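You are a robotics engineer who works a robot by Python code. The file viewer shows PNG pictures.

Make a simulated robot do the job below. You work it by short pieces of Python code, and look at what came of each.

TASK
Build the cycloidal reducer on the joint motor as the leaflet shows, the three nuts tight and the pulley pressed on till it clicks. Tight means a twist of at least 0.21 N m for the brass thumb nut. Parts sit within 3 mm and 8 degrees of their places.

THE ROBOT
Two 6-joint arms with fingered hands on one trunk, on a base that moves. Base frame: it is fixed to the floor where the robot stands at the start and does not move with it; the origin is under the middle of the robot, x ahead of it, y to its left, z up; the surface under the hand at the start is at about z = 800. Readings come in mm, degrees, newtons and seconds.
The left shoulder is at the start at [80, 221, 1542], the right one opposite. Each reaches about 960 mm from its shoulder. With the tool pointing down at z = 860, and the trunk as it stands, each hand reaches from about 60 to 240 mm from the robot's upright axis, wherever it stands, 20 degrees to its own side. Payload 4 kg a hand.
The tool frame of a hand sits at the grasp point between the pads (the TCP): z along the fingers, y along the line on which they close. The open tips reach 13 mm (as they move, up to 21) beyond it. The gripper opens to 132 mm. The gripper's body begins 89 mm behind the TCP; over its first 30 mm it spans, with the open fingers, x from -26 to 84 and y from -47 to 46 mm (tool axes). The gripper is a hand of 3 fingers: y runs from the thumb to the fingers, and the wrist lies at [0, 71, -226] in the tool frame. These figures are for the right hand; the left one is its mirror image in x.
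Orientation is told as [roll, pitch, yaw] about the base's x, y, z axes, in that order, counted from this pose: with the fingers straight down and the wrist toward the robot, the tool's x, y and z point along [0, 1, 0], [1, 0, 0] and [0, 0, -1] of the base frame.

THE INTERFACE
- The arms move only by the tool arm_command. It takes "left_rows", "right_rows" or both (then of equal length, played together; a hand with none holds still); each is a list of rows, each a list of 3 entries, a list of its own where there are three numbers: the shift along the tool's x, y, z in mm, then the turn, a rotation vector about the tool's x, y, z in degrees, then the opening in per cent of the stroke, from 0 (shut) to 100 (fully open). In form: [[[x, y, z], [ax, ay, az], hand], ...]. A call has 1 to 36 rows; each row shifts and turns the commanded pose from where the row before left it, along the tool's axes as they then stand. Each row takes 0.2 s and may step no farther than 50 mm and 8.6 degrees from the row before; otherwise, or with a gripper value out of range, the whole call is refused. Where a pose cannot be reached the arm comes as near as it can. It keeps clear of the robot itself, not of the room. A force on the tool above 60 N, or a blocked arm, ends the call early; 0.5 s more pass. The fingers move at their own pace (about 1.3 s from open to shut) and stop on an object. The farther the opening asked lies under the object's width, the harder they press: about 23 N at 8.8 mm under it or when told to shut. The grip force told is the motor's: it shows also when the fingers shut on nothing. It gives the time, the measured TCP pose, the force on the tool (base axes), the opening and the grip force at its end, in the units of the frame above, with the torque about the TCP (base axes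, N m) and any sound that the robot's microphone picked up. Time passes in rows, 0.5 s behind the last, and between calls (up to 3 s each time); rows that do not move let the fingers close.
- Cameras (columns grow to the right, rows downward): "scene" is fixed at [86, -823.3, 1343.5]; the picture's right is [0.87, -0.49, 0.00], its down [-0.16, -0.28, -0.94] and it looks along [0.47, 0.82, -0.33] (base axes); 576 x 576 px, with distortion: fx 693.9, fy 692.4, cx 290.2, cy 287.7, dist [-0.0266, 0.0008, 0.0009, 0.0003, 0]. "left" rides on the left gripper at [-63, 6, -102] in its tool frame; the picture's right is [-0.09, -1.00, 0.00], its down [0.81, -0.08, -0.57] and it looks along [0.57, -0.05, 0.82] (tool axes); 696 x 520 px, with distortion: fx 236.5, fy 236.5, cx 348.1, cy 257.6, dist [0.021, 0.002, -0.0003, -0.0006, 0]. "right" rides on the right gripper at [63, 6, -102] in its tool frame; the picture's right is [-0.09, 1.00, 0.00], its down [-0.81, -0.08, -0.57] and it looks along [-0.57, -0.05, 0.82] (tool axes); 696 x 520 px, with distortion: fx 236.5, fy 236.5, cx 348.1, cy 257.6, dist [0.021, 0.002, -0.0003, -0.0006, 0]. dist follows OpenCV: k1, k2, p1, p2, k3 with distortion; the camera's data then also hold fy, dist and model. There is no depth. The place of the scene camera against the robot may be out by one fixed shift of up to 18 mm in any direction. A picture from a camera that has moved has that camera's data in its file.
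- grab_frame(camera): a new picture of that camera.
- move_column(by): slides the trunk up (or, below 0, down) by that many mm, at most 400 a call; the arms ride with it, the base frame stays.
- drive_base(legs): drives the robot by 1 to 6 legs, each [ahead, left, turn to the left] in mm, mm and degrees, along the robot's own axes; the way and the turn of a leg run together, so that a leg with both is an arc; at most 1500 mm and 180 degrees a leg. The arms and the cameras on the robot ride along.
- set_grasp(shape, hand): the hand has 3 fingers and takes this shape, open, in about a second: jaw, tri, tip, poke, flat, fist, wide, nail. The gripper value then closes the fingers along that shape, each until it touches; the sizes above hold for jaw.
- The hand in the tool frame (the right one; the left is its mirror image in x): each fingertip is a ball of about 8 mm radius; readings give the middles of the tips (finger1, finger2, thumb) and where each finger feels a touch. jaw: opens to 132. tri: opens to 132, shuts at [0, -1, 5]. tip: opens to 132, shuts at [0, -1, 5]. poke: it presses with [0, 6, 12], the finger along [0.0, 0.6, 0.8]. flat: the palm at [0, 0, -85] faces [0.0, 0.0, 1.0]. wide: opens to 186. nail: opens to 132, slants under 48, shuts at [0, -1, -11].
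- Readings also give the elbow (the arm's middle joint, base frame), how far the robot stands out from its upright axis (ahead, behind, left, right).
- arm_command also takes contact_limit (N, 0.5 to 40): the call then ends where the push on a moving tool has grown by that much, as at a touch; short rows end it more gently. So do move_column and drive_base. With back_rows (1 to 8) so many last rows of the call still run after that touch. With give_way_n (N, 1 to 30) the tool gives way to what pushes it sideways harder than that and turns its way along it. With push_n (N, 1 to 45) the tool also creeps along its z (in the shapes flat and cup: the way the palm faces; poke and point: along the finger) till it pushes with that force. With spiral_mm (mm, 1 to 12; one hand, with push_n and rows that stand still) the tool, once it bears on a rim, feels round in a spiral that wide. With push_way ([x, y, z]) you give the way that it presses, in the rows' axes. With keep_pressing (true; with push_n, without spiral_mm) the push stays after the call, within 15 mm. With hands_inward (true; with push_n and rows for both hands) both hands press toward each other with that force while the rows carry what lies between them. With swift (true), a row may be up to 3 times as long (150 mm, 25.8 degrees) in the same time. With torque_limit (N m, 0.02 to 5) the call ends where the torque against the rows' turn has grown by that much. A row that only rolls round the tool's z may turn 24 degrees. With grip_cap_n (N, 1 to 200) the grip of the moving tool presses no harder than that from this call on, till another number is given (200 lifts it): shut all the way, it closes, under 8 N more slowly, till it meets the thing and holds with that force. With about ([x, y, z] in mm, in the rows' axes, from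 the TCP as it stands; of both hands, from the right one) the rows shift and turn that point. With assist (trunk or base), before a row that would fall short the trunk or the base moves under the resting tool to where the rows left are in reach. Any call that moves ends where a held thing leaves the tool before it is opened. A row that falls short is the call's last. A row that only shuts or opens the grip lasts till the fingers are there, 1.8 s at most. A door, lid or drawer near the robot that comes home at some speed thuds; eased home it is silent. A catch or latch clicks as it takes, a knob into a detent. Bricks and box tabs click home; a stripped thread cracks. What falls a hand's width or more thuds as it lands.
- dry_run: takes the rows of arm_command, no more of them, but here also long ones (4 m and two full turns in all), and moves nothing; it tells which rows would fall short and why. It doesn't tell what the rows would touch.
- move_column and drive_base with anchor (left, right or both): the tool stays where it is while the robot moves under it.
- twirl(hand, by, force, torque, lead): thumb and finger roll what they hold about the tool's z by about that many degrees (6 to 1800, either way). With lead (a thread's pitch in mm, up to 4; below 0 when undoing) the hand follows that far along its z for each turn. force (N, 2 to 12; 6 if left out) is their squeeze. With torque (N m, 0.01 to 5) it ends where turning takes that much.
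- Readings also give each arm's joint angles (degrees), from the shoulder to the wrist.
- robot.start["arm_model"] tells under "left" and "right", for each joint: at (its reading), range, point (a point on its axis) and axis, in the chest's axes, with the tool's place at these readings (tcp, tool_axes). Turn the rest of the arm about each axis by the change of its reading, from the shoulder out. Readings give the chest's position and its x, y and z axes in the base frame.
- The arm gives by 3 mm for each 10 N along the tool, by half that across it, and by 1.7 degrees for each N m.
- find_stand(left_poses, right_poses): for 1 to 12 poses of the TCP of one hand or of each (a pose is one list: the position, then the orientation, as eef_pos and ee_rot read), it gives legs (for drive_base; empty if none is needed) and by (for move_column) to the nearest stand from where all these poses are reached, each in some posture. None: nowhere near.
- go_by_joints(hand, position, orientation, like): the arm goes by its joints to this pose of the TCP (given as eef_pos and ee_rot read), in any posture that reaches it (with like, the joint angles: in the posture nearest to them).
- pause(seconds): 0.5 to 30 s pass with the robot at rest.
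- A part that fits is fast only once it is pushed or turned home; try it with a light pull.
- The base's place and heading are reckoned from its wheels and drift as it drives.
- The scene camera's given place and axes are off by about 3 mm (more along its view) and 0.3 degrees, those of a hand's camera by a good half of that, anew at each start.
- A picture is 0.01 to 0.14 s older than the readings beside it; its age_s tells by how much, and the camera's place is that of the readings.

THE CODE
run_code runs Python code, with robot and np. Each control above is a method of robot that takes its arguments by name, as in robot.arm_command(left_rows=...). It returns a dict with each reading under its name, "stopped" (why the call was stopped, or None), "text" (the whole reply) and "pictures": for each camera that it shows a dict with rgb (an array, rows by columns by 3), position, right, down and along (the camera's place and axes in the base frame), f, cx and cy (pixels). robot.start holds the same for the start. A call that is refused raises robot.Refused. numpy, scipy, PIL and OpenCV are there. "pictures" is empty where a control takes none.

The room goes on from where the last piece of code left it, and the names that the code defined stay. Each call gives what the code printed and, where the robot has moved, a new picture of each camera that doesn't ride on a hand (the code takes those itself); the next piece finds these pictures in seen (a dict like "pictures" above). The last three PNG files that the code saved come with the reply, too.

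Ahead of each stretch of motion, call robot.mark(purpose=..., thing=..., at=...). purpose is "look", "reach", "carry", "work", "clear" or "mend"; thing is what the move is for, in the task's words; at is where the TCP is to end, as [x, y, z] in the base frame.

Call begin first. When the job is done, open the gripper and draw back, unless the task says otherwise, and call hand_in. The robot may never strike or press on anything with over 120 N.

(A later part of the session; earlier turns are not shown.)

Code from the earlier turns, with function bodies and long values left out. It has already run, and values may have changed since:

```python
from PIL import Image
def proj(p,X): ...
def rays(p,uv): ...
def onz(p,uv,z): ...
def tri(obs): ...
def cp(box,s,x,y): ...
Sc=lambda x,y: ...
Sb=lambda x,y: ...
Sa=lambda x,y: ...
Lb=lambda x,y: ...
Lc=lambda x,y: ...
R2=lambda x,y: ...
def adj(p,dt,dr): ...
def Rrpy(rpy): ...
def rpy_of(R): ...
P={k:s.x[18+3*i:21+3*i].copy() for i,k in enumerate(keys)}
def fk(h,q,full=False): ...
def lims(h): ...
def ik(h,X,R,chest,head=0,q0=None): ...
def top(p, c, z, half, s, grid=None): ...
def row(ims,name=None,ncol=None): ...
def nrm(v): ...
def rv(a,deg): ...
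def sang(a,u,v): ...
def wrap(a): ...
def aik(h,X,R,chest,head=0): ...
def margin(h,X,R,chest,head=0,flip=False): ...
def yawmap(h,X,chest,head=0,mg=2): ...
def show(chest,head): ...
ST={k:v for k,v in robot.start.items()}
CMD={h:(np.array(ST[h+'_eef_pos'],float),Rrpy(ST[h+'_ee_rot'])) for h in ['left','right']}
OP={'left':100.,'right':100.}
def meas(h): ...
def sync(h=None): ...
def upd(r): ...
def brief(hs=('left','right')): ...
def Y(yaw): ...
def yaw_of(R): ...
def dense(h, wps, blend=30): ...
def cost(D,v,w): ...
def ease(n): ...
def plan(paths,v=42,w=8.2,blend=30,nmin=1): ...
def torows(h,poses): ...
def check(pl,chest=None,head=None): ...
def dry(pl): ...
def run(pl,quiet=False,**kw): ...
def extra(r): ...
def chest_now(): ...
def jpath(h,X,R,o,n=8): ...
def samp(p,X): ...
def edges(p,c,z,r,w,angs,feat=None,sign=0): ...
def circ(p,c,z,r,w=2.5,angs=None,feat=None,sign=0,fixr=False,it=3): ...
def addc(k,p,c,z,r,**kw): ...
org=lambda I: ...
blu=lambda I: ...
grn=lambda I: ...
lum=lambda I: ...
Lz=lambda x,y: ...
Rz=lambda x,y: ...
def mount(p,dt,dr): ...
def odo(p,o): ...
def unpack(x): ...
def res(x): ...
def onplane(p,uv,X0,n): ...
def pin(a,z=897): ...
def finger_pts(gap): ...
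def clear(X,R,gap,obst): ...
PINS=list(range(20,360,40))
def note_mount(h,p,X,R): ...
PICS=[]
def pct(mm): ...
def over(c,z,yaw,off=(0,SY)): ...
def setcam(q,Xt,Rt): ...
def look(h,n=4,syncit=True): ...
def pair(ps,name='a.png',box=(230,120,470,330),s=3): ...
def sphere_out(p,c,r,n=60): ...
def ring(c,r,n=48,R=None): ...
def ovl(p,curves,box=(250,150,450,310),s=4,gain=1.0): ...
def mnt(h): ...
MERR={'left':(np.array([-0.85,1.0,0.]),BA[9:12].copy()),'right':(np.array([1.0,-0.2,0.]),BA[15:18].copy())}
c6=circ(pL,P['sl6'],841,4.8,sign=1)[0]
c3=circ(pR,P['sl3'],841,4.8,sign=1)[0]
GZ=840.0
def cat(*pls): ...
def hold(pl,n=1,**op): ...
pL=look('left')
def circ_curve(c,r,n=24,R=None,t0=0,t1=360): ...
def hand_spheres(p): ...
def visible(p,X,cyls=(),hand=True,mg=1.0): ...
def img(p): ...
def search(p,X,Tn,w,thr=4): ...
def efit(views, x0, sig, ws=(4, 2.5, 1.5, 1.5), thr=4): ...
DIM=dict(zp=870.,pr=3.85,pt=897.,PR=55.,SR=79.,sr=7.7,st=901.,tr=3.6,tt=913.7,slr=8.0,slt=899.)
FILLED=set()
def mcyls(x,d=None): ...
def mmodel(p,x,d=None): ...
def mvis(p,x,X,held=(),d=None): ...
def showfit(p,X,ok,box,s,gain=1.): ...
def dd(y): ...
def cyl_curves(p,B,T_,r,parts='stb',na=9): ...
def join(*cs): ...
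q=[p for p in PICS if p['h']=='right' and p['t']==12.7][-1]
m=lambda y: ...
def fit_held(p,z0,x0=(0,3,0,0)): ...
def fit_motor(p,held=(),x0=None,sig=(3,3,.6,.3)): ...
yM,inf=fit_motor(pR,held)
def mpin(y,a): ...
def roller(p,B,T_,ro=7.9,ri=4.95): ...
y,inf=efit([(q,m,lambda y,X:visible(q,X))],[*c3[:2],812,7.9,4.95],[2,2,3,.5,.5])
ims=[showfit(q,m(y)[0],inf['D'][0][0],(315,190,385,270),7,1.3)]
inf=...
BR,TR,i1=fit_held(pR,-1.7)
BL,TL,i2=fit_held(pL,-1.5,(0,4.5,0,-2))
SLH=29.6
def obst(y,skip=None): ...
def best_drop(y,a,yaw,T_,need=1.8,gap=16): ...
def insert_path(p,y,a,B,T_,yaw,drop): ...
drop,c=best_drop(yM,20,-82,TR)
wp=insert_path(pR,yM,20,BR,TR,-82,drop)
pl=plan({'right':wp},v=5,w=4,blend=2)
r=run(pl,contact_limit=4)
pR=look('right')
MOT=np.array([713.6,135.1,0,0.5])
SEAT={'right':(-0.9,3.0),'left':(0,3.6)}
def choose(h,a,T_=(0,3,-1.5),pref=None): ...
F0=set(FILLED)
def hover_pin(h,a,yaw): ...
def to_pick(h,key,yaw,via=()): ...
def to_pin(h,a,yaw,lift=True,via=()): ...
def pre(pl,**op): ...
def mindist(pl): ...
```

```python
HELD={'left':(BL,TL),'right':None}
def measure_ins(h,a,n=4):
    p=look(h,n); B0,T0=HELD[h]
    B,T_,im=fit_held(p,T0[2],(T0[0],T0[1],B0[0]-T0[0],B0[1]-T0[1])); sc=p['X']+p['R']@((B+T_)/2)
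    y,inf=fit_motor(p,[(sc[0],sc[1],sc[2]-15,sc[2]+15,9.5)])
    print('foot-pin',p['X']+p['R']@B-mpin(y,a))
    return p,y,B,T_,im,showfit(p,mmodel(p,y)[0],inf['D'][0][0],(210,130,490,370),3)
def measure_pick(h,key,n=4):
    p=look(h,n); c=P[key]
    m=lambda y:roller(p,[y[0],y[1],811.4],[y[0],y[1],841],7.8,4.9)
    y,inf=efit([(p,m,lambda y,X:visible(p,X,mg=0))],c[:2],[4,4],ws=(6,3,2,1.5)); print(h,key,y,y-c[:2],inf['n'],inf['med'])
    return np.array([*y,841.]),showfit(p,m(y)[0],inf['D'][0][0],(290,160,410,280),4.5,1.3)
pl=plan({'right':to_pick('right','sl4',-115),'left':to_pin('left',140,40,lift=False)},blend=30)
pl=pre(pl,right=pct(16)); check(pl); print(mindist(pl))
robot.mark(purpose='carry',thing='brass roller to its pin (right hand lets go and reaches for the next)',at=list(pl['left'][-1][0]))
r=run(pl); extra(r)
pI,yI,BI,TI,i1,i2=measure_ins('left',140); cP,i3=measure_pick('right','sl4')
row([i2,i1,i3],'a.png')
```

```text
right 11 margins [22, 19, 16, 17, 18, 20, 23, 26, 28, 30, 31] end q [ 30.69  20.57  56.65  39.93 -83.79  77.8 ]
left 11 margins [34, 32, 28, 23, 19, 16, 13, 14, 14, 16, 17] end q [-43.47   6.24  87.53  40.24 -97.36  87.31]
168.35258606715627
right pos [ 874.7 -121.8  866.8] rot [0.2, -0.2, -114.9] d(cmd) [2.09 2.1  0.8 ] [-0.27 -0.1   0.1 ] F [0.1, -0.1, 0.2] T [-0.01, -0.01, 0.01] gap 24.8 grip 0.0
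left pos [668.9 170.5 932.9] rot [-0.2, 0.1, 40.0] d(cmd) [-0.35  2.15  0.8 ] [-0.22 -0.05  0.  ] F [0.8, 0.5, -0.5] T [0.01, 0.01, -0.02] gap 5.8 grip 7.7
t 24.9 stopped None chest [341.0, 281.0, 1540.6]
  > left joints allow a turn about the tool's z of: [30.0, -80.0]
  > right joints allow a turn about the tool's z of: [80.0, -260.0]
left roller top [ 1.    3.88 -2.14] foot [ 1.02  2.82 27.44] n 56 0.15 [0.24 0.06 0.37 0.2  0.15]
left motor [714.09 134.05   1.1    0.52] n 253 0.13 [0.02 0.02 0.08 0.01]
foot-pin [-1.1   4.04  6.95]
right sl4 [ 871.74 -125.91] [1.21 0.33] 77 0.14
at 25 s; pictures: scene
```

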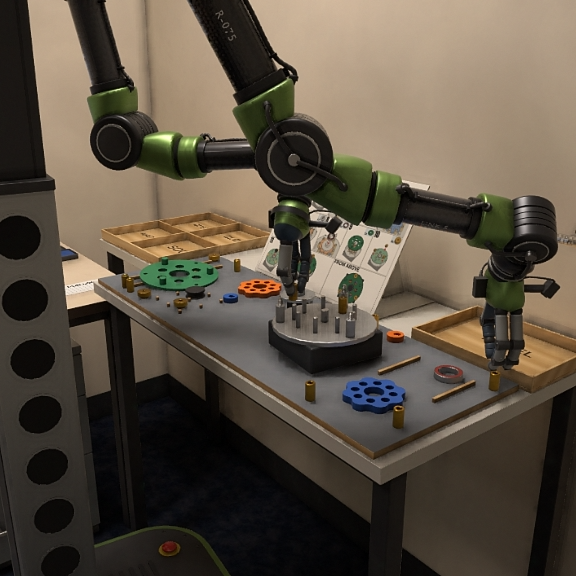

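View /workdir/runs/start0/a.png

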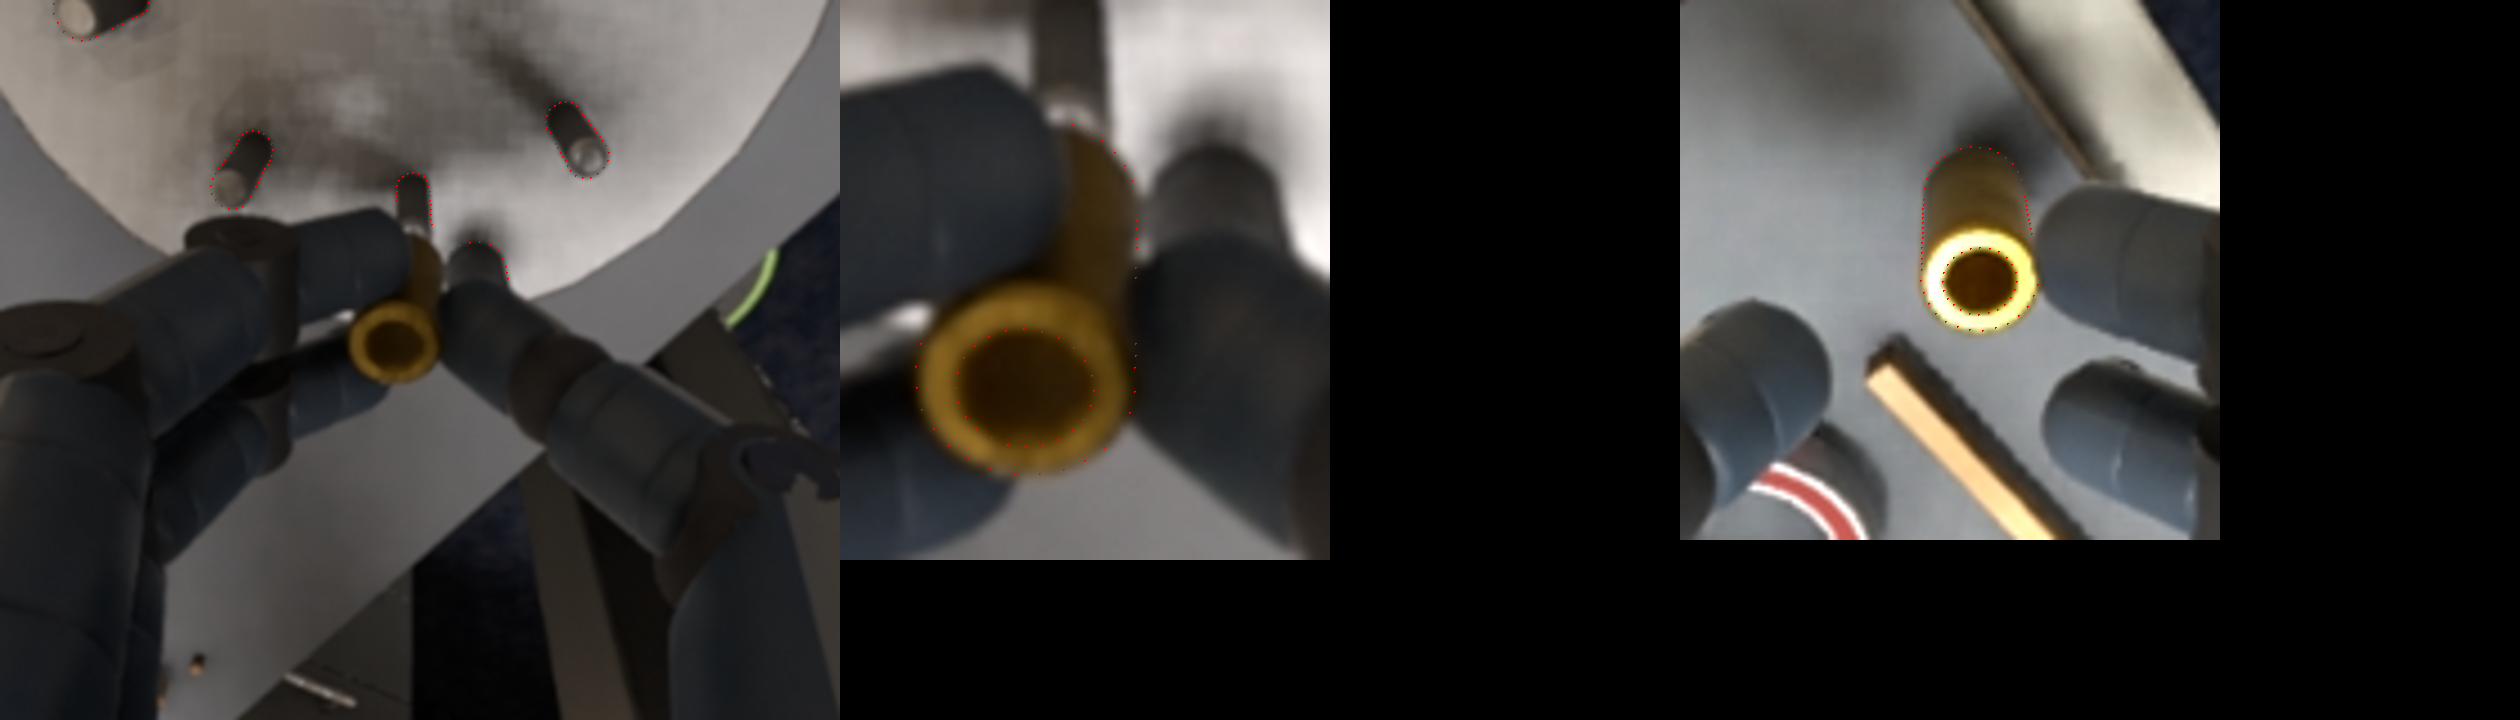

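```python
def strip(ims,name='a.png'):
    o=Image.new('RGB',(sum(i.width for i in ims),max(i.height for i in ims))); x=0
    for i in ims: o.paste(i,(x,0)); x+=i.width
    if o.width>1900: o=o.resize((1900,int(o.height*1900/o.width)),Image.LANCZOS)
    o.save(name)
def do_insert(h,a,yaw,other=None):
    d,c=best_drop(yI,a,yaw,TI); wp=insert_path(pI,yI,a,BI,TI,yaw,d); paths={h:wp}
    if other:
        g,c_,yw=other; paths[g]=[(over(c_,857,yw,SEAT[g]),yw),(over(c_,GZ,yw,SEAT[g]),yw,pct(19))]
    pl=plan(paths,v=5,w=4,blend=2)
    robot.mark(purpose='carry',thing='brass roller onto its pin',at=list(wp[-1][0]))
    r=run(pl,contact_limit=4); print('drop',d,'clear',c)
    ps=[look(k) for k in paths]
    if other:
        cc=circ(ps[1],c_,841,4.9,sign=1); print('pick in tool',(cc[0]-ps[1]['X'])@ps[1]['R'],cc[1:])
    pair(ps,box=(270,150,430,300),s=4)
    return r
r=do_insert('left',140,40,('right',cP,-115))
```

```text
left pos [668.6 166.6 898.2] rot [-0.1, 0.1, 40.0] d(cmd) [0. 0. 0.] [0. 0. 0.] F [-2.9, 2.8, 0.1] T [0.0, 0.04, 0.03] gap 4.9 grip 7.8
right pos [ 872.9 -125.6  838.7] rot [0.2, -0.1, -114.9] d(cmd) [0. 0. 0.] [0. 0. 0.] F [-0.6, 0.2, -0.2] T [0.0, -0.02, 0.01] gap 21.2 grip 0.0
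t 27.8 stopped stopped in row 9 (left hand): the force on the tool changed by as much as was asked; the commanded pose now lies on the row's line, as far along as the tool got chest [340.5, 281.4, 1540.6]
drop 0.5 clear 4.5
pick in tool [-0.62  1.74 -1.82] (4.96, 0.01)
at 28 s; pictures: scene, a.png
```

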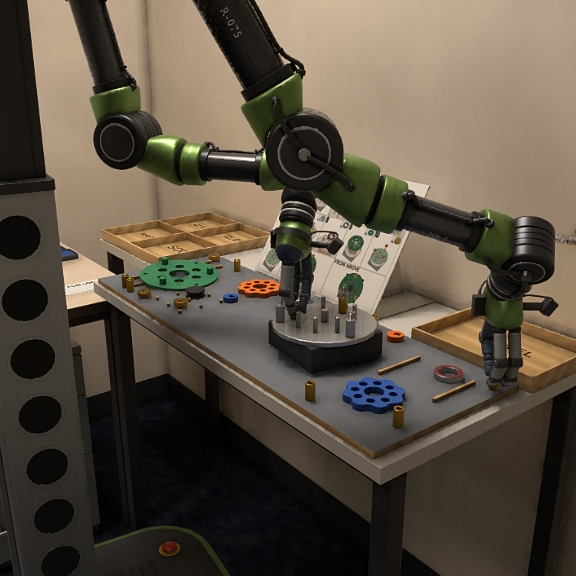

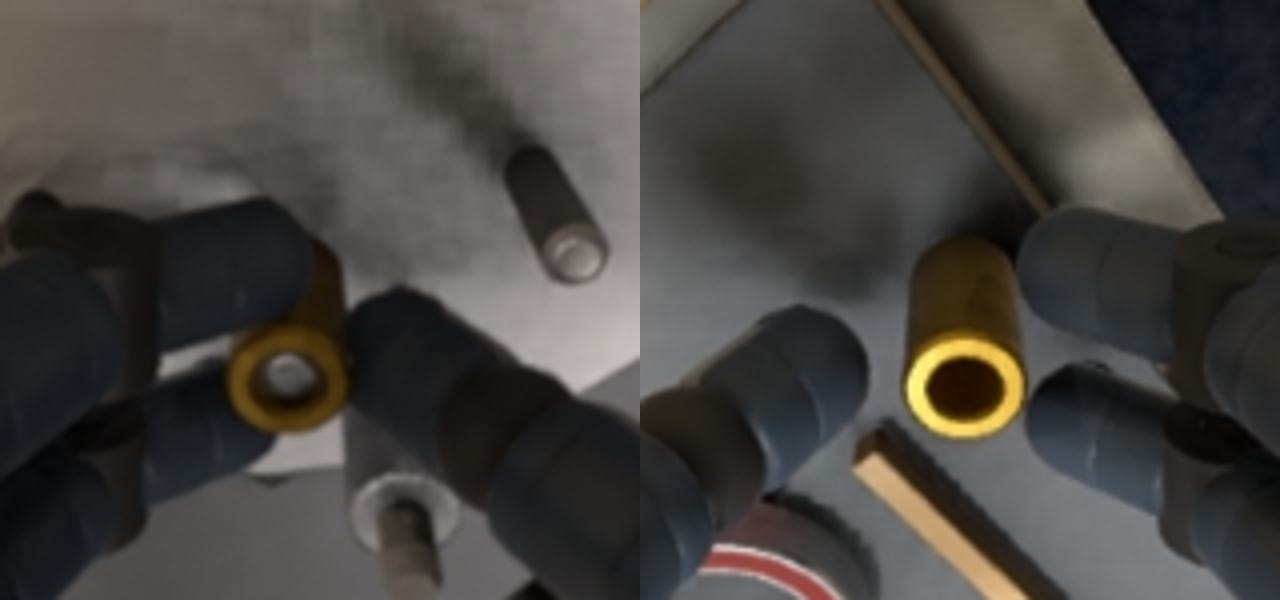

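```python
def swap(hi,a_done,key,ypick,hp,c_,a_next,ypin,viaI=(),viaP=()):
    # hi lets go at the motor and heads for roller 'key'; hp grips roller at c_ and carries it to pin a_next
    FILLED.add(a_done)
    p=look(hp,2); cc=circ(p,c_,841,4.9,sign=1)[0]; yw=yaw_of(p['R']); t=over(cc,min(max(p['X'][2],GZ-1),GZ+.5),yw,SEAT[hp]); print('correction',t-p['X'])
    first={hp:[(t,p['R'],OP[hp]),(t,p['R'],0.)],hi:[(*CMD[hi],pct(16)),(*CMD[hi],pct(16))]}
    keep=dict(CMD),dict(OP); CMD[hp]=(t,p['R']); OP[hp]=0.; OP[hi]=pct(16)
    paths={hp:to_pin(hp,a_next,ypin,via=viaP)}
    paths[hi]=to_pick(hi,key,ypick,viaI) if isinstance(key,str) else key
    pl=plan(paths,blend=30); CMD.update(keep[0]); OP.update(keep[1]); pl=cat(first,pl); check(pl); md=mindist(pl); print('hands apart',md); assert md>150
    HELD[hp]=(np.array([SEAT[hp][0],SEAT[hp][1]-1,t[2]-811.4]),np.array([*SEAT[hp],t[2]-841]))
    robot.mark(purpose='carry',thing='brass roller to its pin (the other hand lets go and reaches for the next part)',at=list(pl[hp][-1][0]))
    r=run(pl,grip_cap_n=8); extra(r); return r
r=swap('left',140,'sl7',100,'right',cP,340,-125)
pI,yI,BI,TI,i1,i2=measure_ins('right',340); cP,i3=measure_pick('left','sl7')
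strip([i2,i1,i3])
```

```text
correction [0.78 1.03 0.  ]
right 16 margins [36, 36, 33, 29, 26, 26, 25, 25, 26, 27, 29, 32, 34, 37, 39, 41] end q [  0.34 -10.98 105.8   33.5  -72.59 121.15]
left 16 margins [22, 22, 19, 15, 16, 17, 18, 19, 19, 20, 20, 21, 20, 18, 18, 18] end q [ 28.85   5.47  77.18  37.61 -96.52  70.68]
hands apart 359.5750783907333
right pos [769.3 116.8 933.4] rot [-0.2, 0.4, -124.9] d(cmd) [ 2.06 -1.1   1.3 ] [ 0.44 -0.07  0.1 ] F [-0.5, -0.1, -0.7] T [-0.01, 0.01, -0.01] gap 7.6 grip 8.0
left pos [785.  629.9 867.5] rot [-0.2, -0.3, 99.8] d(cmd) [ 1.31 -0.91  1.5 ] [ 0.33 -0.15 -0.2 ] F [-0.1, 0.4, 0.0] T [0.0, 0.03, -0.03] gap 24.2 grip 0.0
t 33.1 stopped None chest [341.6, 282.3, 1539.5]
  > left joints allow a turn about the tool's z of: [40.0, -90.0]
  > right joints allow a turn about the tool's z of: [40.0, -60.0]
right roller top [-0.96  2.17 -1.71] foot [-1.06  1.28 27.88] n 61 0.13 [0.24 0.06 0.35 0.2  0.14]
right motor [714.21 134.63   0.32   0.49] n 195 0.13 [0.05 0.03 0.1  0.04]
foot-pin [0.59 0.18 7.14]
left sl7 [783.12 636.16] [0.05 1.81] 57 0.32
at 33 s; pictures: scene, a.png
```

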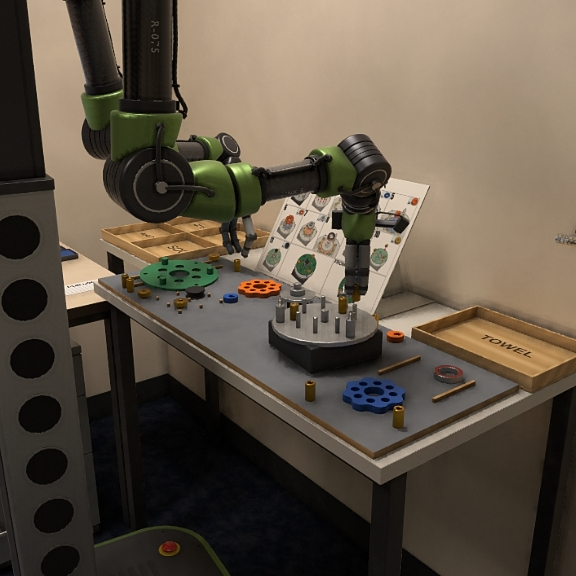

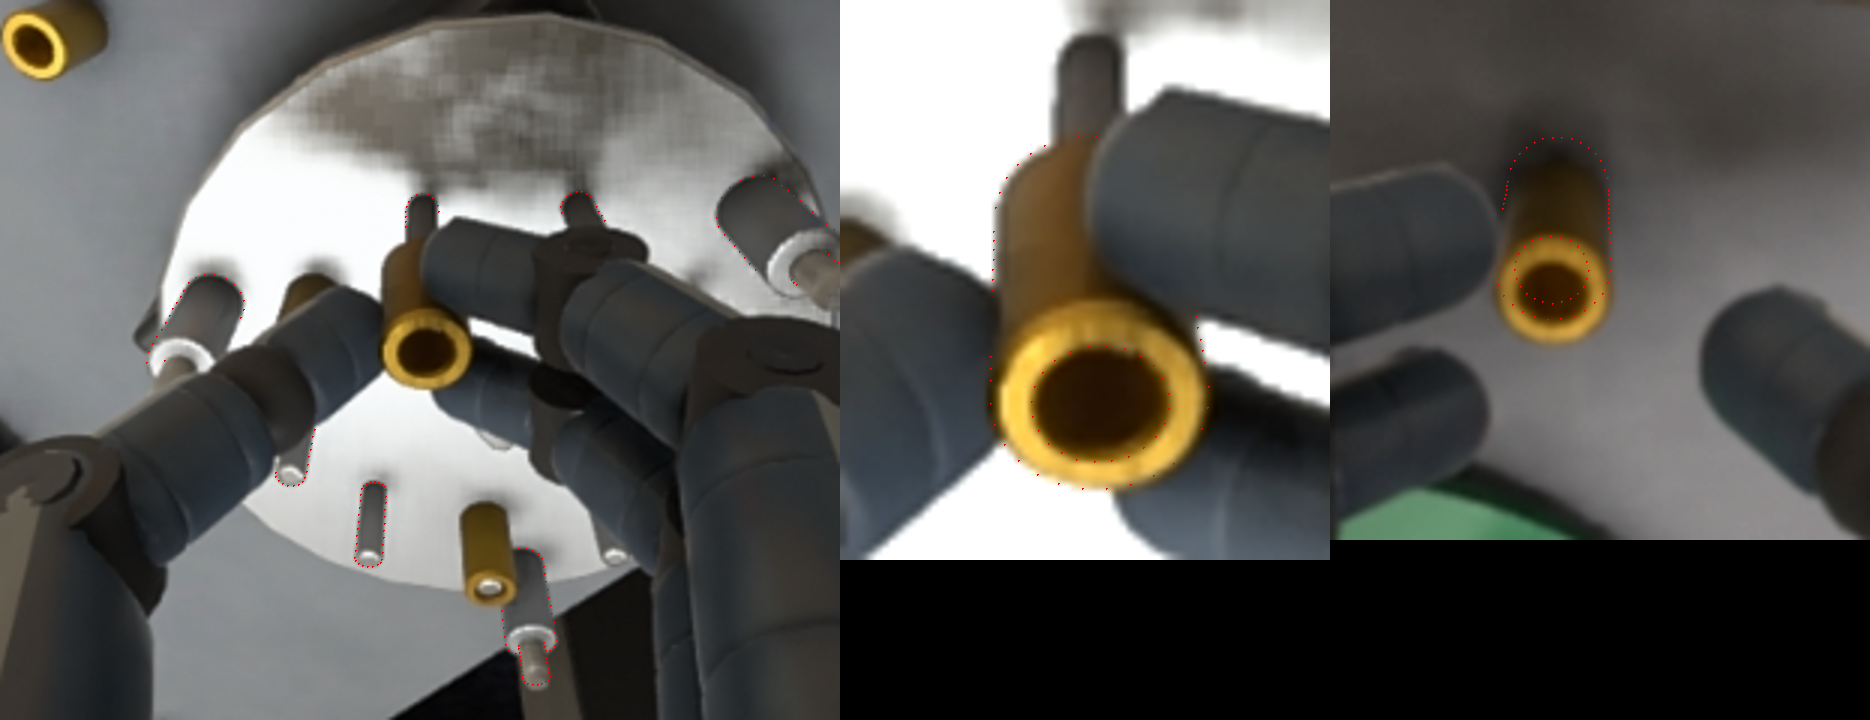

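```python
def find_ring(p,c,z,rin,rring,span=9,feat=lambda I:I[...,0]+I[...,1]-1.5*I[...,2]):
    g=np.arange(-span,span+.1,.5); G=np.stack(np.meshgrid(g,g,indexing='ij'),-1).reshape(-1,2)+c[:2]; t=np.linspace(0,2*np.pi,16,endpoint=False); U=np.c_[np.cos(t),np.sin(t)]
    def v(r): Q=G[:,None]+U[None]*r; return feat(samp(p,np.concatenate([Q,np.full(Q.shape[:2]+(1,),z)],-1)))
    a=np.sort(v(rring),1); sc=a[:,:10].mean(1)-(v(rin).mean(1)+v(rin/2).mean(1))/2
    return np.array([*G[sc.argmax()],z]),sc.max()
def measure_pick(h,key,n=4):
    p=look(h,n); c,sc=find_ring(p,P[key],841,3.5,6.3)
    m=lambda y:roller(p,[y[0],y[1],811.4],[y[0],y[1],841],7.8,4.9)
    y,inf=efit([(p,m,lambda y,X:visible(p,X,mg=0))],c[:2],[1,1],ws=(2,1.5,1.5)); print(h,key,y,y-P[key][:2],round(sc),inf['n'],inf['med'])
    return np.array([*y,841.]),showfit(p,m(y)[0],inf['D'][0][0],(290,160,410,280),4.5,1.3)
cP,i3=measure_pick('left','sl7'); i3.save('b.png')
assert abs(cP[0]-780.5)<1.5
r=do_insert('right',340,-125,('left',cP,100))
```

```text
left sl7 [779.87 635.17] [-3.19  0.81] 109 70 0.14
right pos [767.7 117.1 898.5] rot [-0.2, -0.2, -125.3] d(cmd) [-0.06 -0.01  0.41] [-0.05  0.28 -0.3 ] F [-1.8, 1.9, 1.3] T [0.0, 0.01, -0.02] gap 7.5 grip 7.9
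left pos [779.1 629.5 840.8] rot [-0.2, -0.3, 99.8] d(cmd) [-1.4  -2.12  0.8 ] [ 0.33 -0.15 -0.2 ] F [-0.3, 0.5, 0.1] T [-0.01, -0.01, -0.02] gap 18.1 grip 0.0
t 36.2 stopped None chest [341.1, 282.7, 1539.5]
drop 0.5 clear 4.4
pick in tool [-0.39  4.48  0.16] (4.98, 0.06)
at 36 s; pictures: scene, b.png, a.png
```

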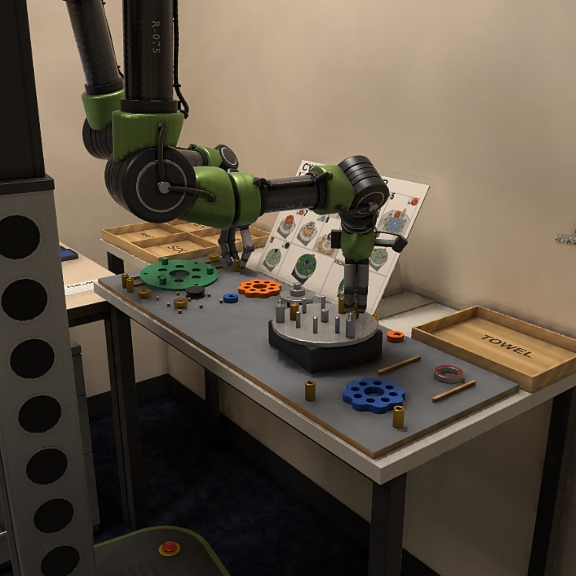

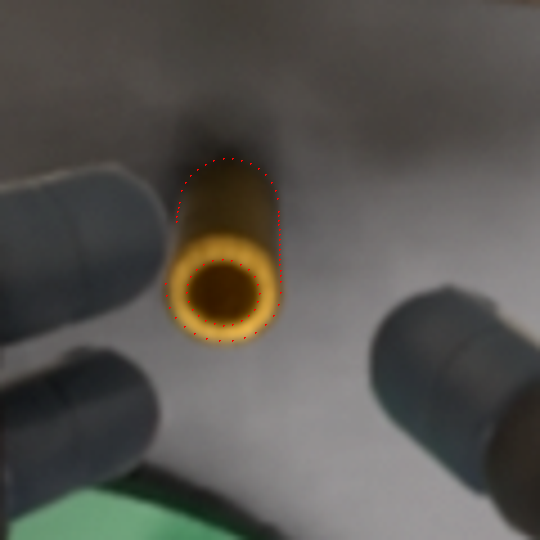

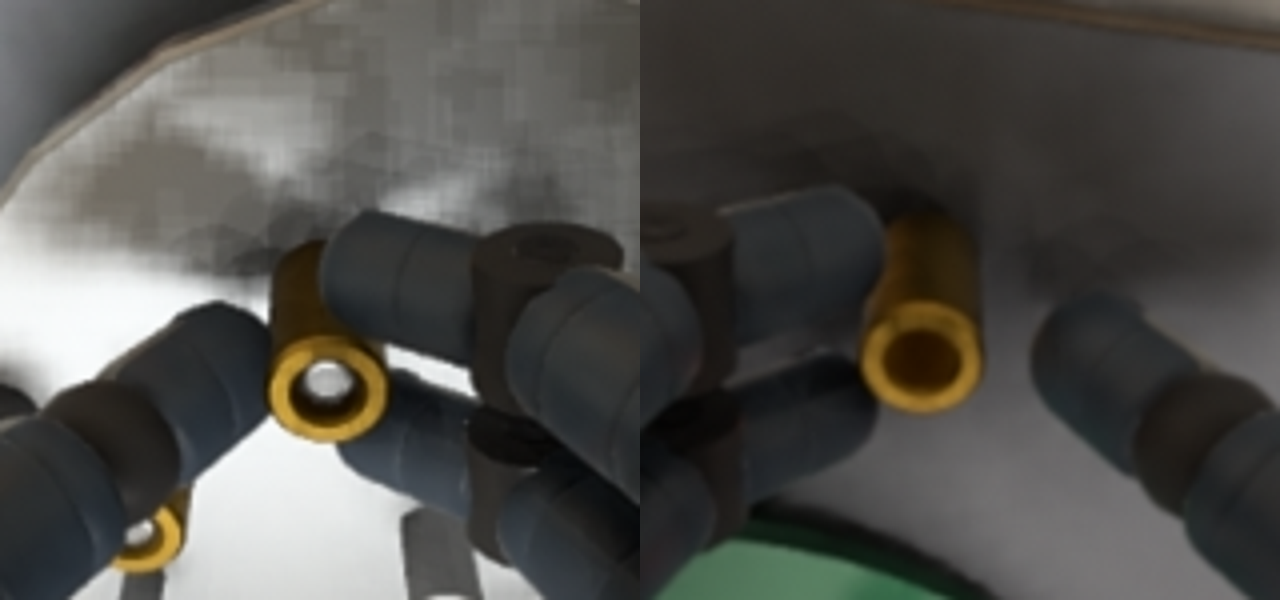

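```python
r=swap('right',340,'sl2',-115,'left',cP,260,60)
pI,yI,BI,TI,i1,i2=measure_ins('left',260); cP,i3=measure_pick('right','sl2')
strip([i2,i1,i3])
```

```text
correction [ 0.24  0.93 -0.64]
left 19 margins [21, 21, 18, 14, 15, 16, 17, 19, 20, 22, 24, 25, 27, 28, 29, 30, 31, 34, 36] end q [-48.62  16.67  73.81  38.66 -78.8  104.64]
right 19 margins [46, 46, 44, 41, 38, 36, 33, 31, 29, 26, 23, 21, 18, 16, 15, 14, 13, 13, 13] end q [  50.29   -4.73   88.96   36.25 -101.25   66.87]
hands apart 225.9765570722557
left pos [705.9  77.6 933. ] rot [-0.1, 0.4, 60.4] d(cmd) [ 2.66 -1.1   0.9 ] [-0.4   0.11  0.4 ] F [0.7, -0.8, -0.4] T [-0.04, -0.01, -0.02] gap 6.2 grip 7.5
right pos [ 669.7 -136.8  864.7] rot [-0.1, 0.1, -115.0] d(cmd) [ 1.4   0.57 -1.3 ] [0.13 0.05 0.  ] F [-0.4, 0.4, -0.1] T [0.0, 0.01, 0.01] gap 23.4 grip 0.1
t 41.9 stopped None chest [340.9, 280.9, 1540.9]
  > left joints allow a turn about the tool's z of: [80.0, -50.0]
  > right joints allow a turn about the tool's z of: [100.0, -30.0]
left roller top [ 0.04  3.6  -0.68] foot [ 0.29  1.74 28.86] n 59 0.1 [0.23 0.05 0.36 0.2  0.14]
left motor [714.71 133.75   0.79   0.51] n 210 0.22 [0.03 0.04 0.09 0.03]
foot-pin [0.71 0.09 5.23]
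right sl2 [ 666.26 -141.42] [ 0.04 -1.71] 188 71 0.13
at 42 s; pictures: scene, a.png
```

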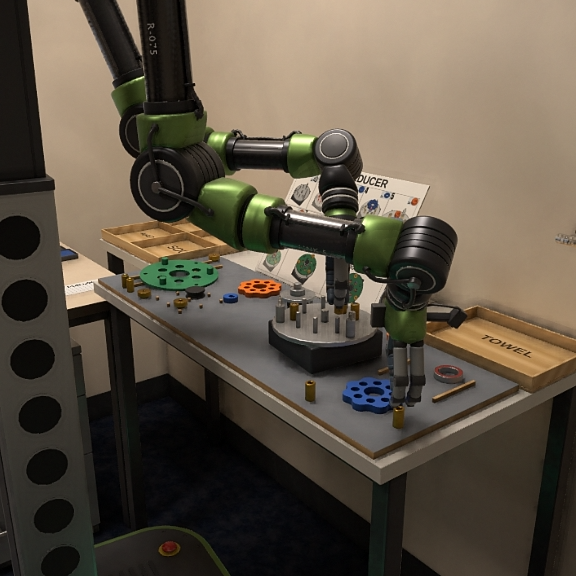

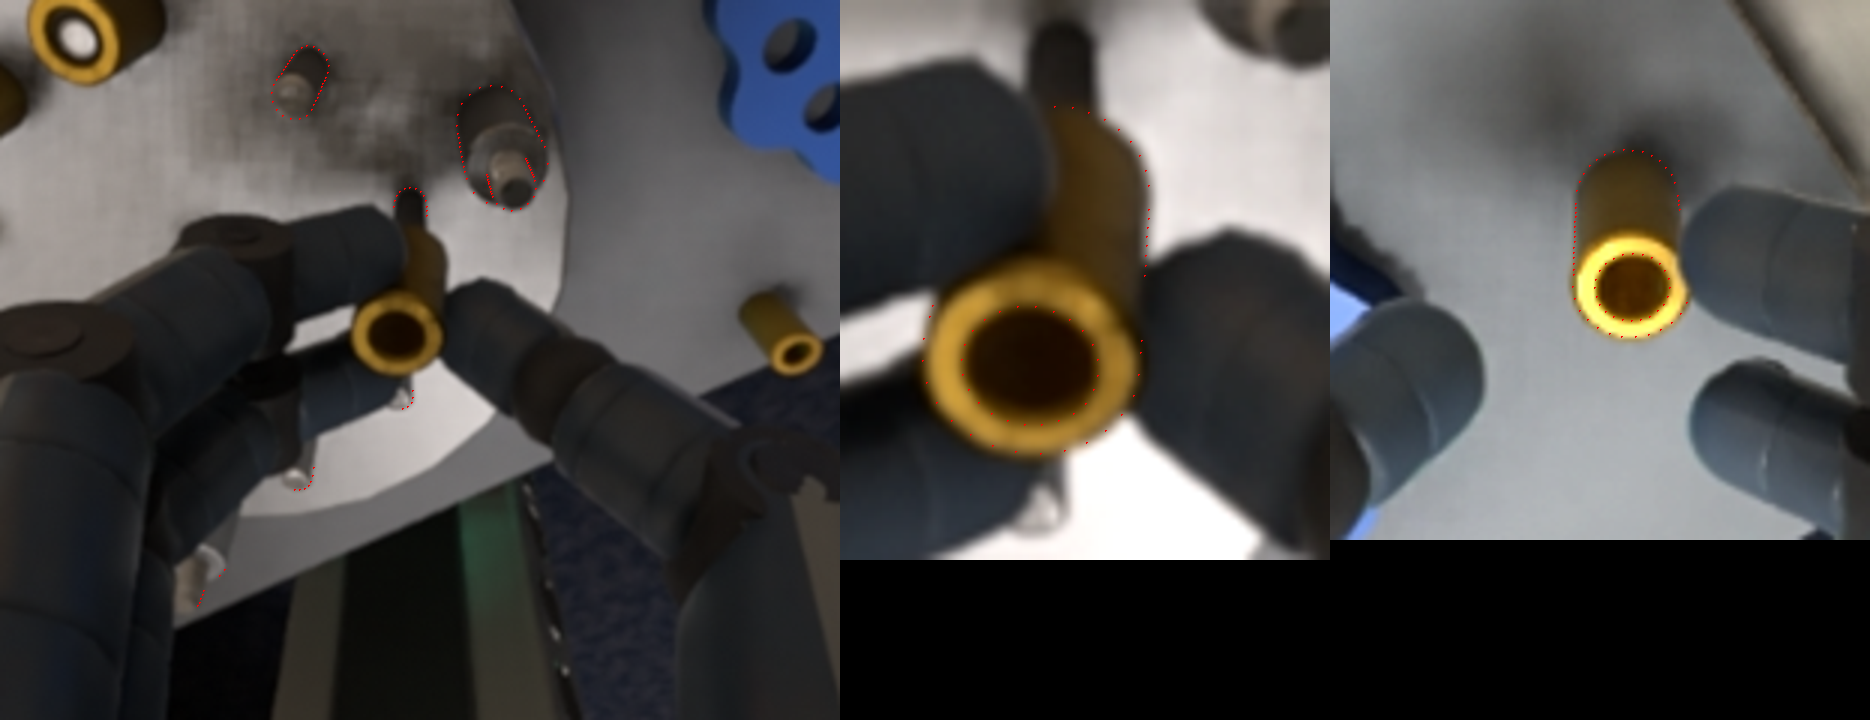

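```python
r=do_insert('left',260,60,('right',cP,-115))
```

```text
left pos [704.3  77.4 900.5] rot [0.0, -0.1, 60.0] d(cmd) [-0.2   0.16  0.95] [ 0.09 -0.05  0.  ] F [-3.7, 0.6, 1.3] T [0.0, 0.02, 0.01] gap 5.0 grip 8.1
right pos [ 668.2 -138.   841. ] rot [-0.1, 0.1, -115.0] d(cmd) [-0.14  1.08  1.  ] [0.13 0.05 0.  ] F [-0.5, 0.8, -0.7] T [0.04, 0.0, -0.01] gap 18.6 grip 0.0
t 44.2 stopped None chest [338.8, 281.1, 1540.8]
drop 0.5 clear 4.8
pick in tool [-0.99  3.02 -0.51] (4.96, 0.01)
at 44 s; pictures: scene, a.png
```

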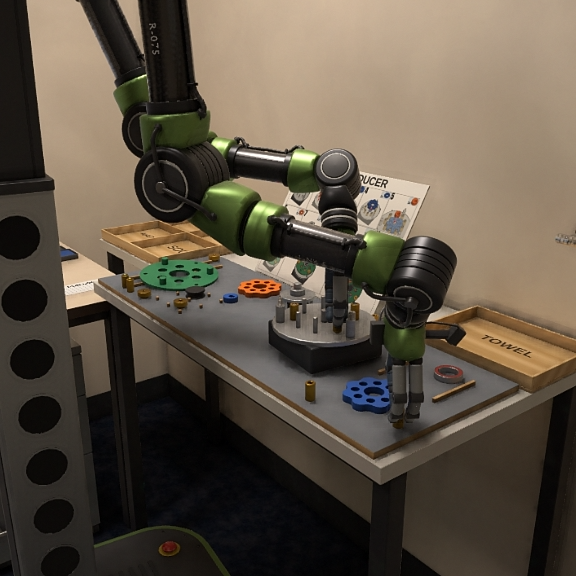

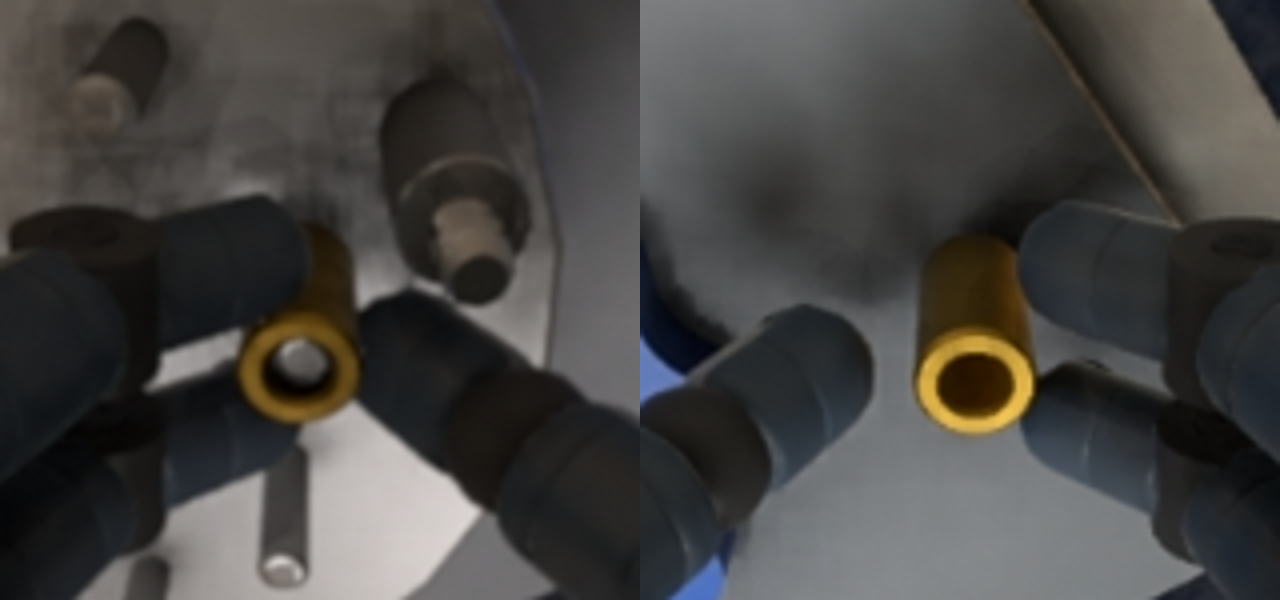

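```python
p=[q for q in PICS if q['h']=='left'][-1]
B,T_,im=fit_held(p,TI[2],(TI[0],TI[1],BI[0]-TI[0],BI[1]-TI[1])); FILLED.add(260); y,inf=fit_motor(p); FILLED.discard(260)
print('in tool axes: top-pin',(p['X']+p['R']@T_-mpin(y,260))@p['R'],'foot-pin',(p['X']+p['R']@B-mpin(y,260))@p['R'])
ch,hd=chest_now()
ob={'sl8':(*P['sl8'][:2],841,8),'sl9':(*P['sl9'][:2],841,8),'nut2':(*P['nut2'][:2],827,15),'cover':(*P['cover'][:2],824.5,95),'knob':(577,596,843,8)}
for k in ['sl9','sl8']:
    o=[v for kk,v in ob.items() if kk!=k and not(k=='sl8' and kk=='sl9')]
    print(k,[(yw,round(float(clear(over(P[k],GZ,yw,SEAT['left']),Y(yw),22,o)),1),int(min(margin('left',over(P[k],z,yw),Y(yw),ch,hd)[0] for z in (840,910)))) for yw in range(90,190,10)])
```

```text
left roller top [ 0.43  2.13 -0.69] foot [ 0.36  2.22 28.91] n 60 0.15 [0.25 0.06 0.37 0.2  0.15]
left motor [714.4  133.02   1.31   0.51] n 235 0.21 [0.02 0.03 0.06 0.02]
in tool axes: top-pin [ 0.9   0.22 -1.82] foot-pin [ 0.83  0.3  27.78]
sl9 [(90, -8.1, -10), (100, -8.1, -7), (110, -6.5, -3), (120, -1.9, 0), (130, 2.9, 4), (140, 7.2, 10), (150, 11.1, 15), (160, 9.6, 22), (170, 8.7, 27), (180, 8.4, 27)]
sl8 [(90, 12.1, -7), (100, 11.1, -4), (110, 11.2, 0), (120, 12.4, 3), (130, 14.6, 8), (140, 17.7, 13), (150, 15.6, 19), (160, 13.1, 26), (170, 11.2, 27), (180, 10.0, 26)]
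at 44 s; pictures: none, as the robot has not moved
```

```python
MERR['left']=(np.array([-0.85,1.0,1.35]),MERR['left'][1])
BIAS={'left':np.array([-0.3,0,0]),'right':np.array([0.7,0,0])}
MOT=np.array([713.8,134.5,0,0.5])
def insert_path(p,y,a,B,T_,yaw,drop):
    B=B+BIAS[p['h']]; T_=T_+BIAS[p['h']]
    R=Y(yaw); pn=mpin(y,a); zf=DIM['zp']+y[2]+drop; depth=pn[2]-zf
    mid=B+(T_-B)*(depth/2/SLH); mid[2]=B[2]
    return [(pn+[0,0,2.5]-R@B,R),(pn+[0,0,-4]-R@B,R),(np.array([pn[0],pn[1],zf])-R@mid,R)]
r=swap('left',260,'sl9',150,'right',cP,300,-80)
pI,yI,BI,TI,i1,i2=measure_ins('right',300); cP,i3=measure_pick('left','sl9')
strip([i2,i1,i3])
```

```text
correction [-0.09  0.01  0.  ]
right 20 margins [17, 17, 16, 13, 11, 8, 6, 4, 3, 1, 0, 0, 0, 2, 3, 4, 5, 7, 9, 10] end q [   7.05   -6.13  101.15   39.47 -104.78   80.39]
left 20 margins [40, 40, 37, 34, 36, 39, 43, 39, 35, 31, 29, 27, 26, 24, 22, 24, 28, 27, 23, 21] end q [ 78.14 -27.65 107.05  37.45 -93.39  69.18]
hands apart 227.1307599658719
right pos [723.6  33.8 957.3] rot [0.3, -0.3, -84.8] d(cmd) [-18.6  -55.52  25.2 ] [-0.26 -0.34 -4.8 ] F [-0.3, 0.6, -0.2] T [-0.01, 0.01, 0.0] gap 6.7 grip 7.9
left pos [568.6 485.8 905.9] rot [0.2, -0.2, 144.9] d(cmd) [  56.04 -165.43   39.9 ] [-0.06  0.28 -5.1 ] F [-0.2, -1.1, 0.3] T [0.01, 0.01, 0.02] gap 22.1 grip 0.0
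t 49.8 stopped None chest [338.9, 282.8, 1541.4]
  > left hand out of reach, approached as far as the arm can: row 15 (row 15: the arm would meet the robot's body; short by 19.0 mm and 4.0 degrees)
  > left joints allow a turn about the tool's z of: [0.0, -10.0]
  > right joints allow a turn about the tool's z of: [90.0, 0.0]
right roller top [ 0.14  2.05 -0.56] foot [-1.58 -0.74 28.86] n 47 0.43 [0.33 0.1  0.44 0.28 0.21]
right motor [713.97 134.34  -0.49   0.45] n 309 0.13 [0.03 0.04 0.08 0.03]
foot-pin [-20.03 -53.72  31.77]
Traceback (most recent call last):
  File "code39", line 11, in <module>
    pI,yI,BI,TI,i1,i2=measure_ins('right',300); cP,i3=measure_pick('left','sl9')
                                                      ~~~~~~~~~~~~^^^^^^^^^^^^^^
  File "code35", line 10, in measure_pick
    y,inf=efit([(p,m,lambda y,X:visible(p,X,mg=0))],c[:2],[1,1],ws=(2,1.5,1.5)); print(h,key,y,y-P[key][:2],round(sc),inf['n'],inf['med'])
          ~~~~^^^^^^^^^^^^^^^^^^^^^^^^^^^^^^^^^^^^^^^^^^^^^^^^^^^^^^^^^^^^^^^^^
  File "code26", line 60, in efit
    X,Tn=m(x); ok=vis(x,X); q,n,wt=search(p,X[ok],Tn[ok],w,thr); D.append((ok,q,n,wt))
                                   ~~~~~~^^^^^^^^^^^^^^^^^^^^^^
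  File "code26", line 48, in search
    I=cv2.remap(img(p),Q[...,0].astype(np.float32),Q[...,1].astype(np.float32),cv2.INTER_CUBIC)
cv2.error: OpenCV(4.12.0) /io/opencv/modules/imgproc/src/imgwarp.cpp:1703: error: (-215:Assertion failed) !_map1.empty() in function 'remap'
at 50 s; pictures: scene
```

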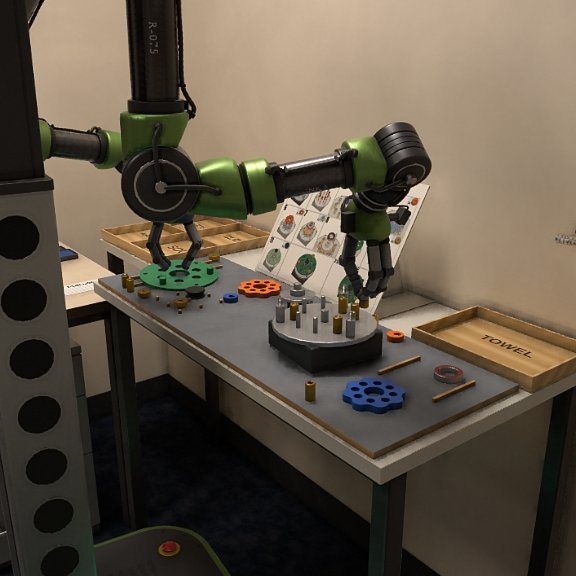

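```python
sync('left'); pL=look('left'); print(ST['left_joint angles'],ST['left_elbow'])
def dtext(pl):
    t=robot.dry_run(**{h+'_rows':torows(h,ps) for h,ps in pl.items()})['text']
    return ' | '.join(l for l in t.split('\n') if 'fingertips' not in l)
for k,yaws in [('sl9',[130,140,150]),('sl8',[110,120,130])]:
  for yw in yaws:
    t=over(P[k],866,yw,SEAT['left'])
    pl=plan({'left':[(t+[20,-30,25],yw),(t,yw),(t-[0,0,26],yw)]})
    print(k,yw,margin('left',t,Y(yw),*chest_now())[1],dtext(pl)[:330])
```

```text
[13.3, -43.4, 0.0, 121.1, 36.1, -54.9, 116.1] [193.2, 448.9, 1241.6]
sl9 130 [  75.01  -24.82  105.24   32.52 -103.85   56.05] left hand would fall short: row 1, 2, 3, 4, 5, 6, 7 (row 1: the arm would meet the robot's body; short by 20.0 mm and 2.0 degrees; another posture of the arm reaches the last pose; with assist the robot looks for a place from which the rows are in reach)
sl9 140 [ 76.72 -26.29 106.14  35.22 -98.79  62.63] left hand would fall short: row 1, 2, 3, 4, 5, 6, 7 (row 1: the arm would meet the robot's body; short by 20.0 mm and 1.0 degrees; another posture of the arm reaches the last pose; with assist the robot looks for a place from which the rows are in reach)
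sl9 150 [ 78.06 -27.87 107.07  37.46 -93.19  69.12] left hand would fall short: row 1, 2, 3, 4, 5, 6, 7 (row 1: the arm would meet the robot's body; short by 19.0 mm and 1.0 degrees; another posture of the arm reaches the last pose; with assist the robot looks for a place from which the rows are in reach)
sl8 110 [  67.19  -26.59  106.3    27.24 -109.3    44.87] left hand would fall short: row 1, 2, 3, 4, 5, 6, 7, 8 (row 1: the arm would meet the robot's body; short by 12.0 mm and 4.0 degrees; another posture of the arm reaches the last pose; with assist the robot looks for a place from which the rows are in reach)
sl8 120 [  69.6   -27.83  107.03   30.56 -105.21   51.43] left hand would fall short: row 1, 2, 3, 4, 5 (row 1: the arm would meet the robot's body; short by 20.0 mm and 4.0 degrees; another posture of the arm reaches the last pose; with assist the robot looks for a place from which the rows are in reach)
sl8 130 [  71.76  -29.21  107.81   33.48 -100.58   57.78] left hand would fall short: row 1, 2, 3, 4, 5 (row 1: the arm would meet the robot's body; short by 21.0 mm and 3.0 degrees; another posture of the arm reaches the last pose; with assist the robot looks for a place from which the rows are in reach)
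at 50 s; pictures: scene
```

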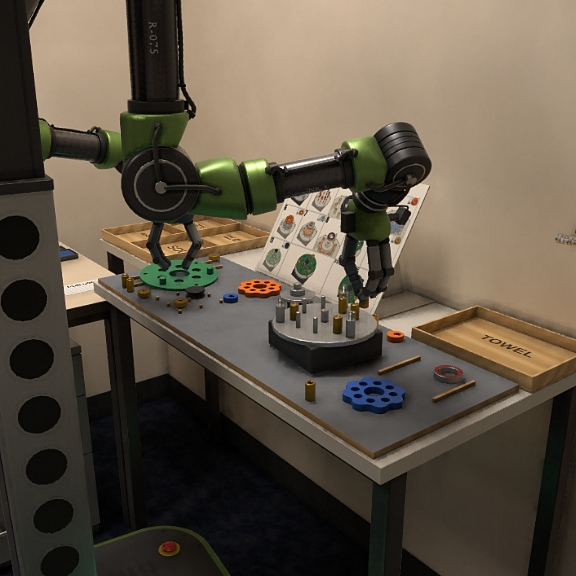

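```python
for k,yaws in [('sl9',[130,140,150,165]),('sl8',[115,130])]:
  for yw in yaws:
    t=over(P[k],866,yw,SEAT['left'])
    pl=plan({'left':[([640,560,905],140),([600,670,895],yw),(t+[8,4,15],yw),(t,yw),(t-[0,0,26],yw)]})
    ch,hd=chest_now(); els=[rv([0,0,1],hd)@fk('left',margin('left',X,R,ch,hd)[1],True)[2][2]+ch for X,R,o in pl['left']]
    print(k,yw,len(els),els[-3],dtext(pl)[:230])
```

```text
sl9 130 10 [ 378.35  387.83 1184.66] left hand would fall short: row 1, 2, 3, 4, 5, 6 (row 1: the arm would meet the robot's body; short by 20.0 mm and 1.0 degrees; another posture of the arm reaches the last pose; with assist the robot looks for a place from which t
sl9 140 10 [ 379.04  377.8  1188.  ] left hand would fall short: row 1, 2, 3, 4, 5, 6, 7 (row 1: the arm would meet the robot's body; short by 20.0 mm and 1.0 degrees; another posture of the arm reaches the last pose; with assist the robot looks for a place from whic
sl9 150 10 [ 379.21  367.4  1191.84] left hand would fall short: row 1, 2, 3, 4, 5, 6, 7, 8 (row 1: the arm would meet the robot's body; short by 20.0 mm and 1.0 degrees; another posture of the arm reaches the last pose; with assist the robot looks for a place from w
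sl9 165 10 [ 376.35  352.61 1198.22] left hand would fall short: row 1, 2, 3, 4, 5, 6, 7, 8, 9 (row 1: the arm would meet the robot's body; short by 21.0 mm and 1.0 degrees; another posture of the arm reaches the last pose; with assist the robot looks for a place fro
sl8 115 10 [ 359.93  381.92 1188.84] left hand would fall short: row 1, 2, 3, 4, 5, 6, 8, 9 (row 1: the arm would meet the robot's body; short by 21.0 mm and 1.0 degrees; another posture of the arm reaches the last pose; with assist the robot looks for a place from w
sl8 130 10 [ 362.38  365.47 1194.56] left hand would fall short: row 1, 2, 3, 4, 5, 6, 9 (row 1: the arm would meet the robot's body; short by 20.0 mm and 1.0 degrees; another posture of the arm reaches the last pose; with assist the robot looks for a place from whic
at 50 s; pictures: scene
```

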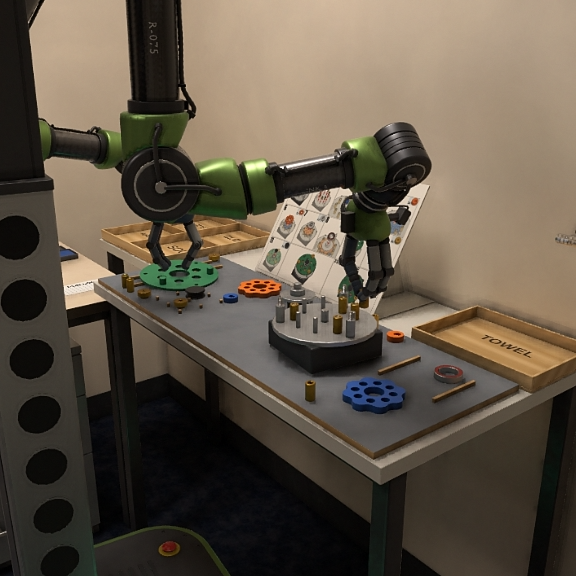

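```python
def elbows(h,pl):
    ch,hd=chest_now(); return np.array([rv([0,0,1],hd)@fk(h,margin(h,X,R,ch,hd)[1],True)[2][2]+ch for X,R,o in pl[h]])
for k,yaws in [('sl9',[130,140,150]),('sl8',[115,130])]:
  for yw in yaws:
    t=over(P[k],866,yw,SEAT['left'])
    pl=plan({'left':[([680,485,895],125),([660,600,890],125),([580,670,885],yw),(t+[8,4,10],yw),(t,yw),(t-[0,0,26],yw)]})
    print(k,yw,len(pl['left']),dtext(pl)[:200])
print(elbows('left',pl))
```

```text
sl9 130 12 every row is in reach
sl9 140 12 every row is in reach
sl9 150 12 every row is in reach
sl8 115 12 left hand would fall short: row 4 (row 4: the arm would meet the robot's body; short by 13.0 mm and 0.0 degrees; another posture of the arm reaches the last pose; with assist the robot looks for a pla
sl8 130 12 every row is in reach
[[ 213.23  461.03 1224.27]
 [ 252.95  472.48 1201.45]
 [ 294.32  479.43 1184.55]
 [ 313.98  467.52 1179.66]
 [ 329.9   456.78 1176.94]
 [ 345.61  450.31 1174.65]
 [ 352.94  438.02 1175.38]
 [ 364.02  428.55 1175.58]
 [ 364.56  403.64 1181.48]
 [ 362.27  370.25 1192.72]
 [ 367.91  364.07 1194.38]
 [ 369.37  368.4  1192.5 ]]
at 50 s; pictures: scene
```

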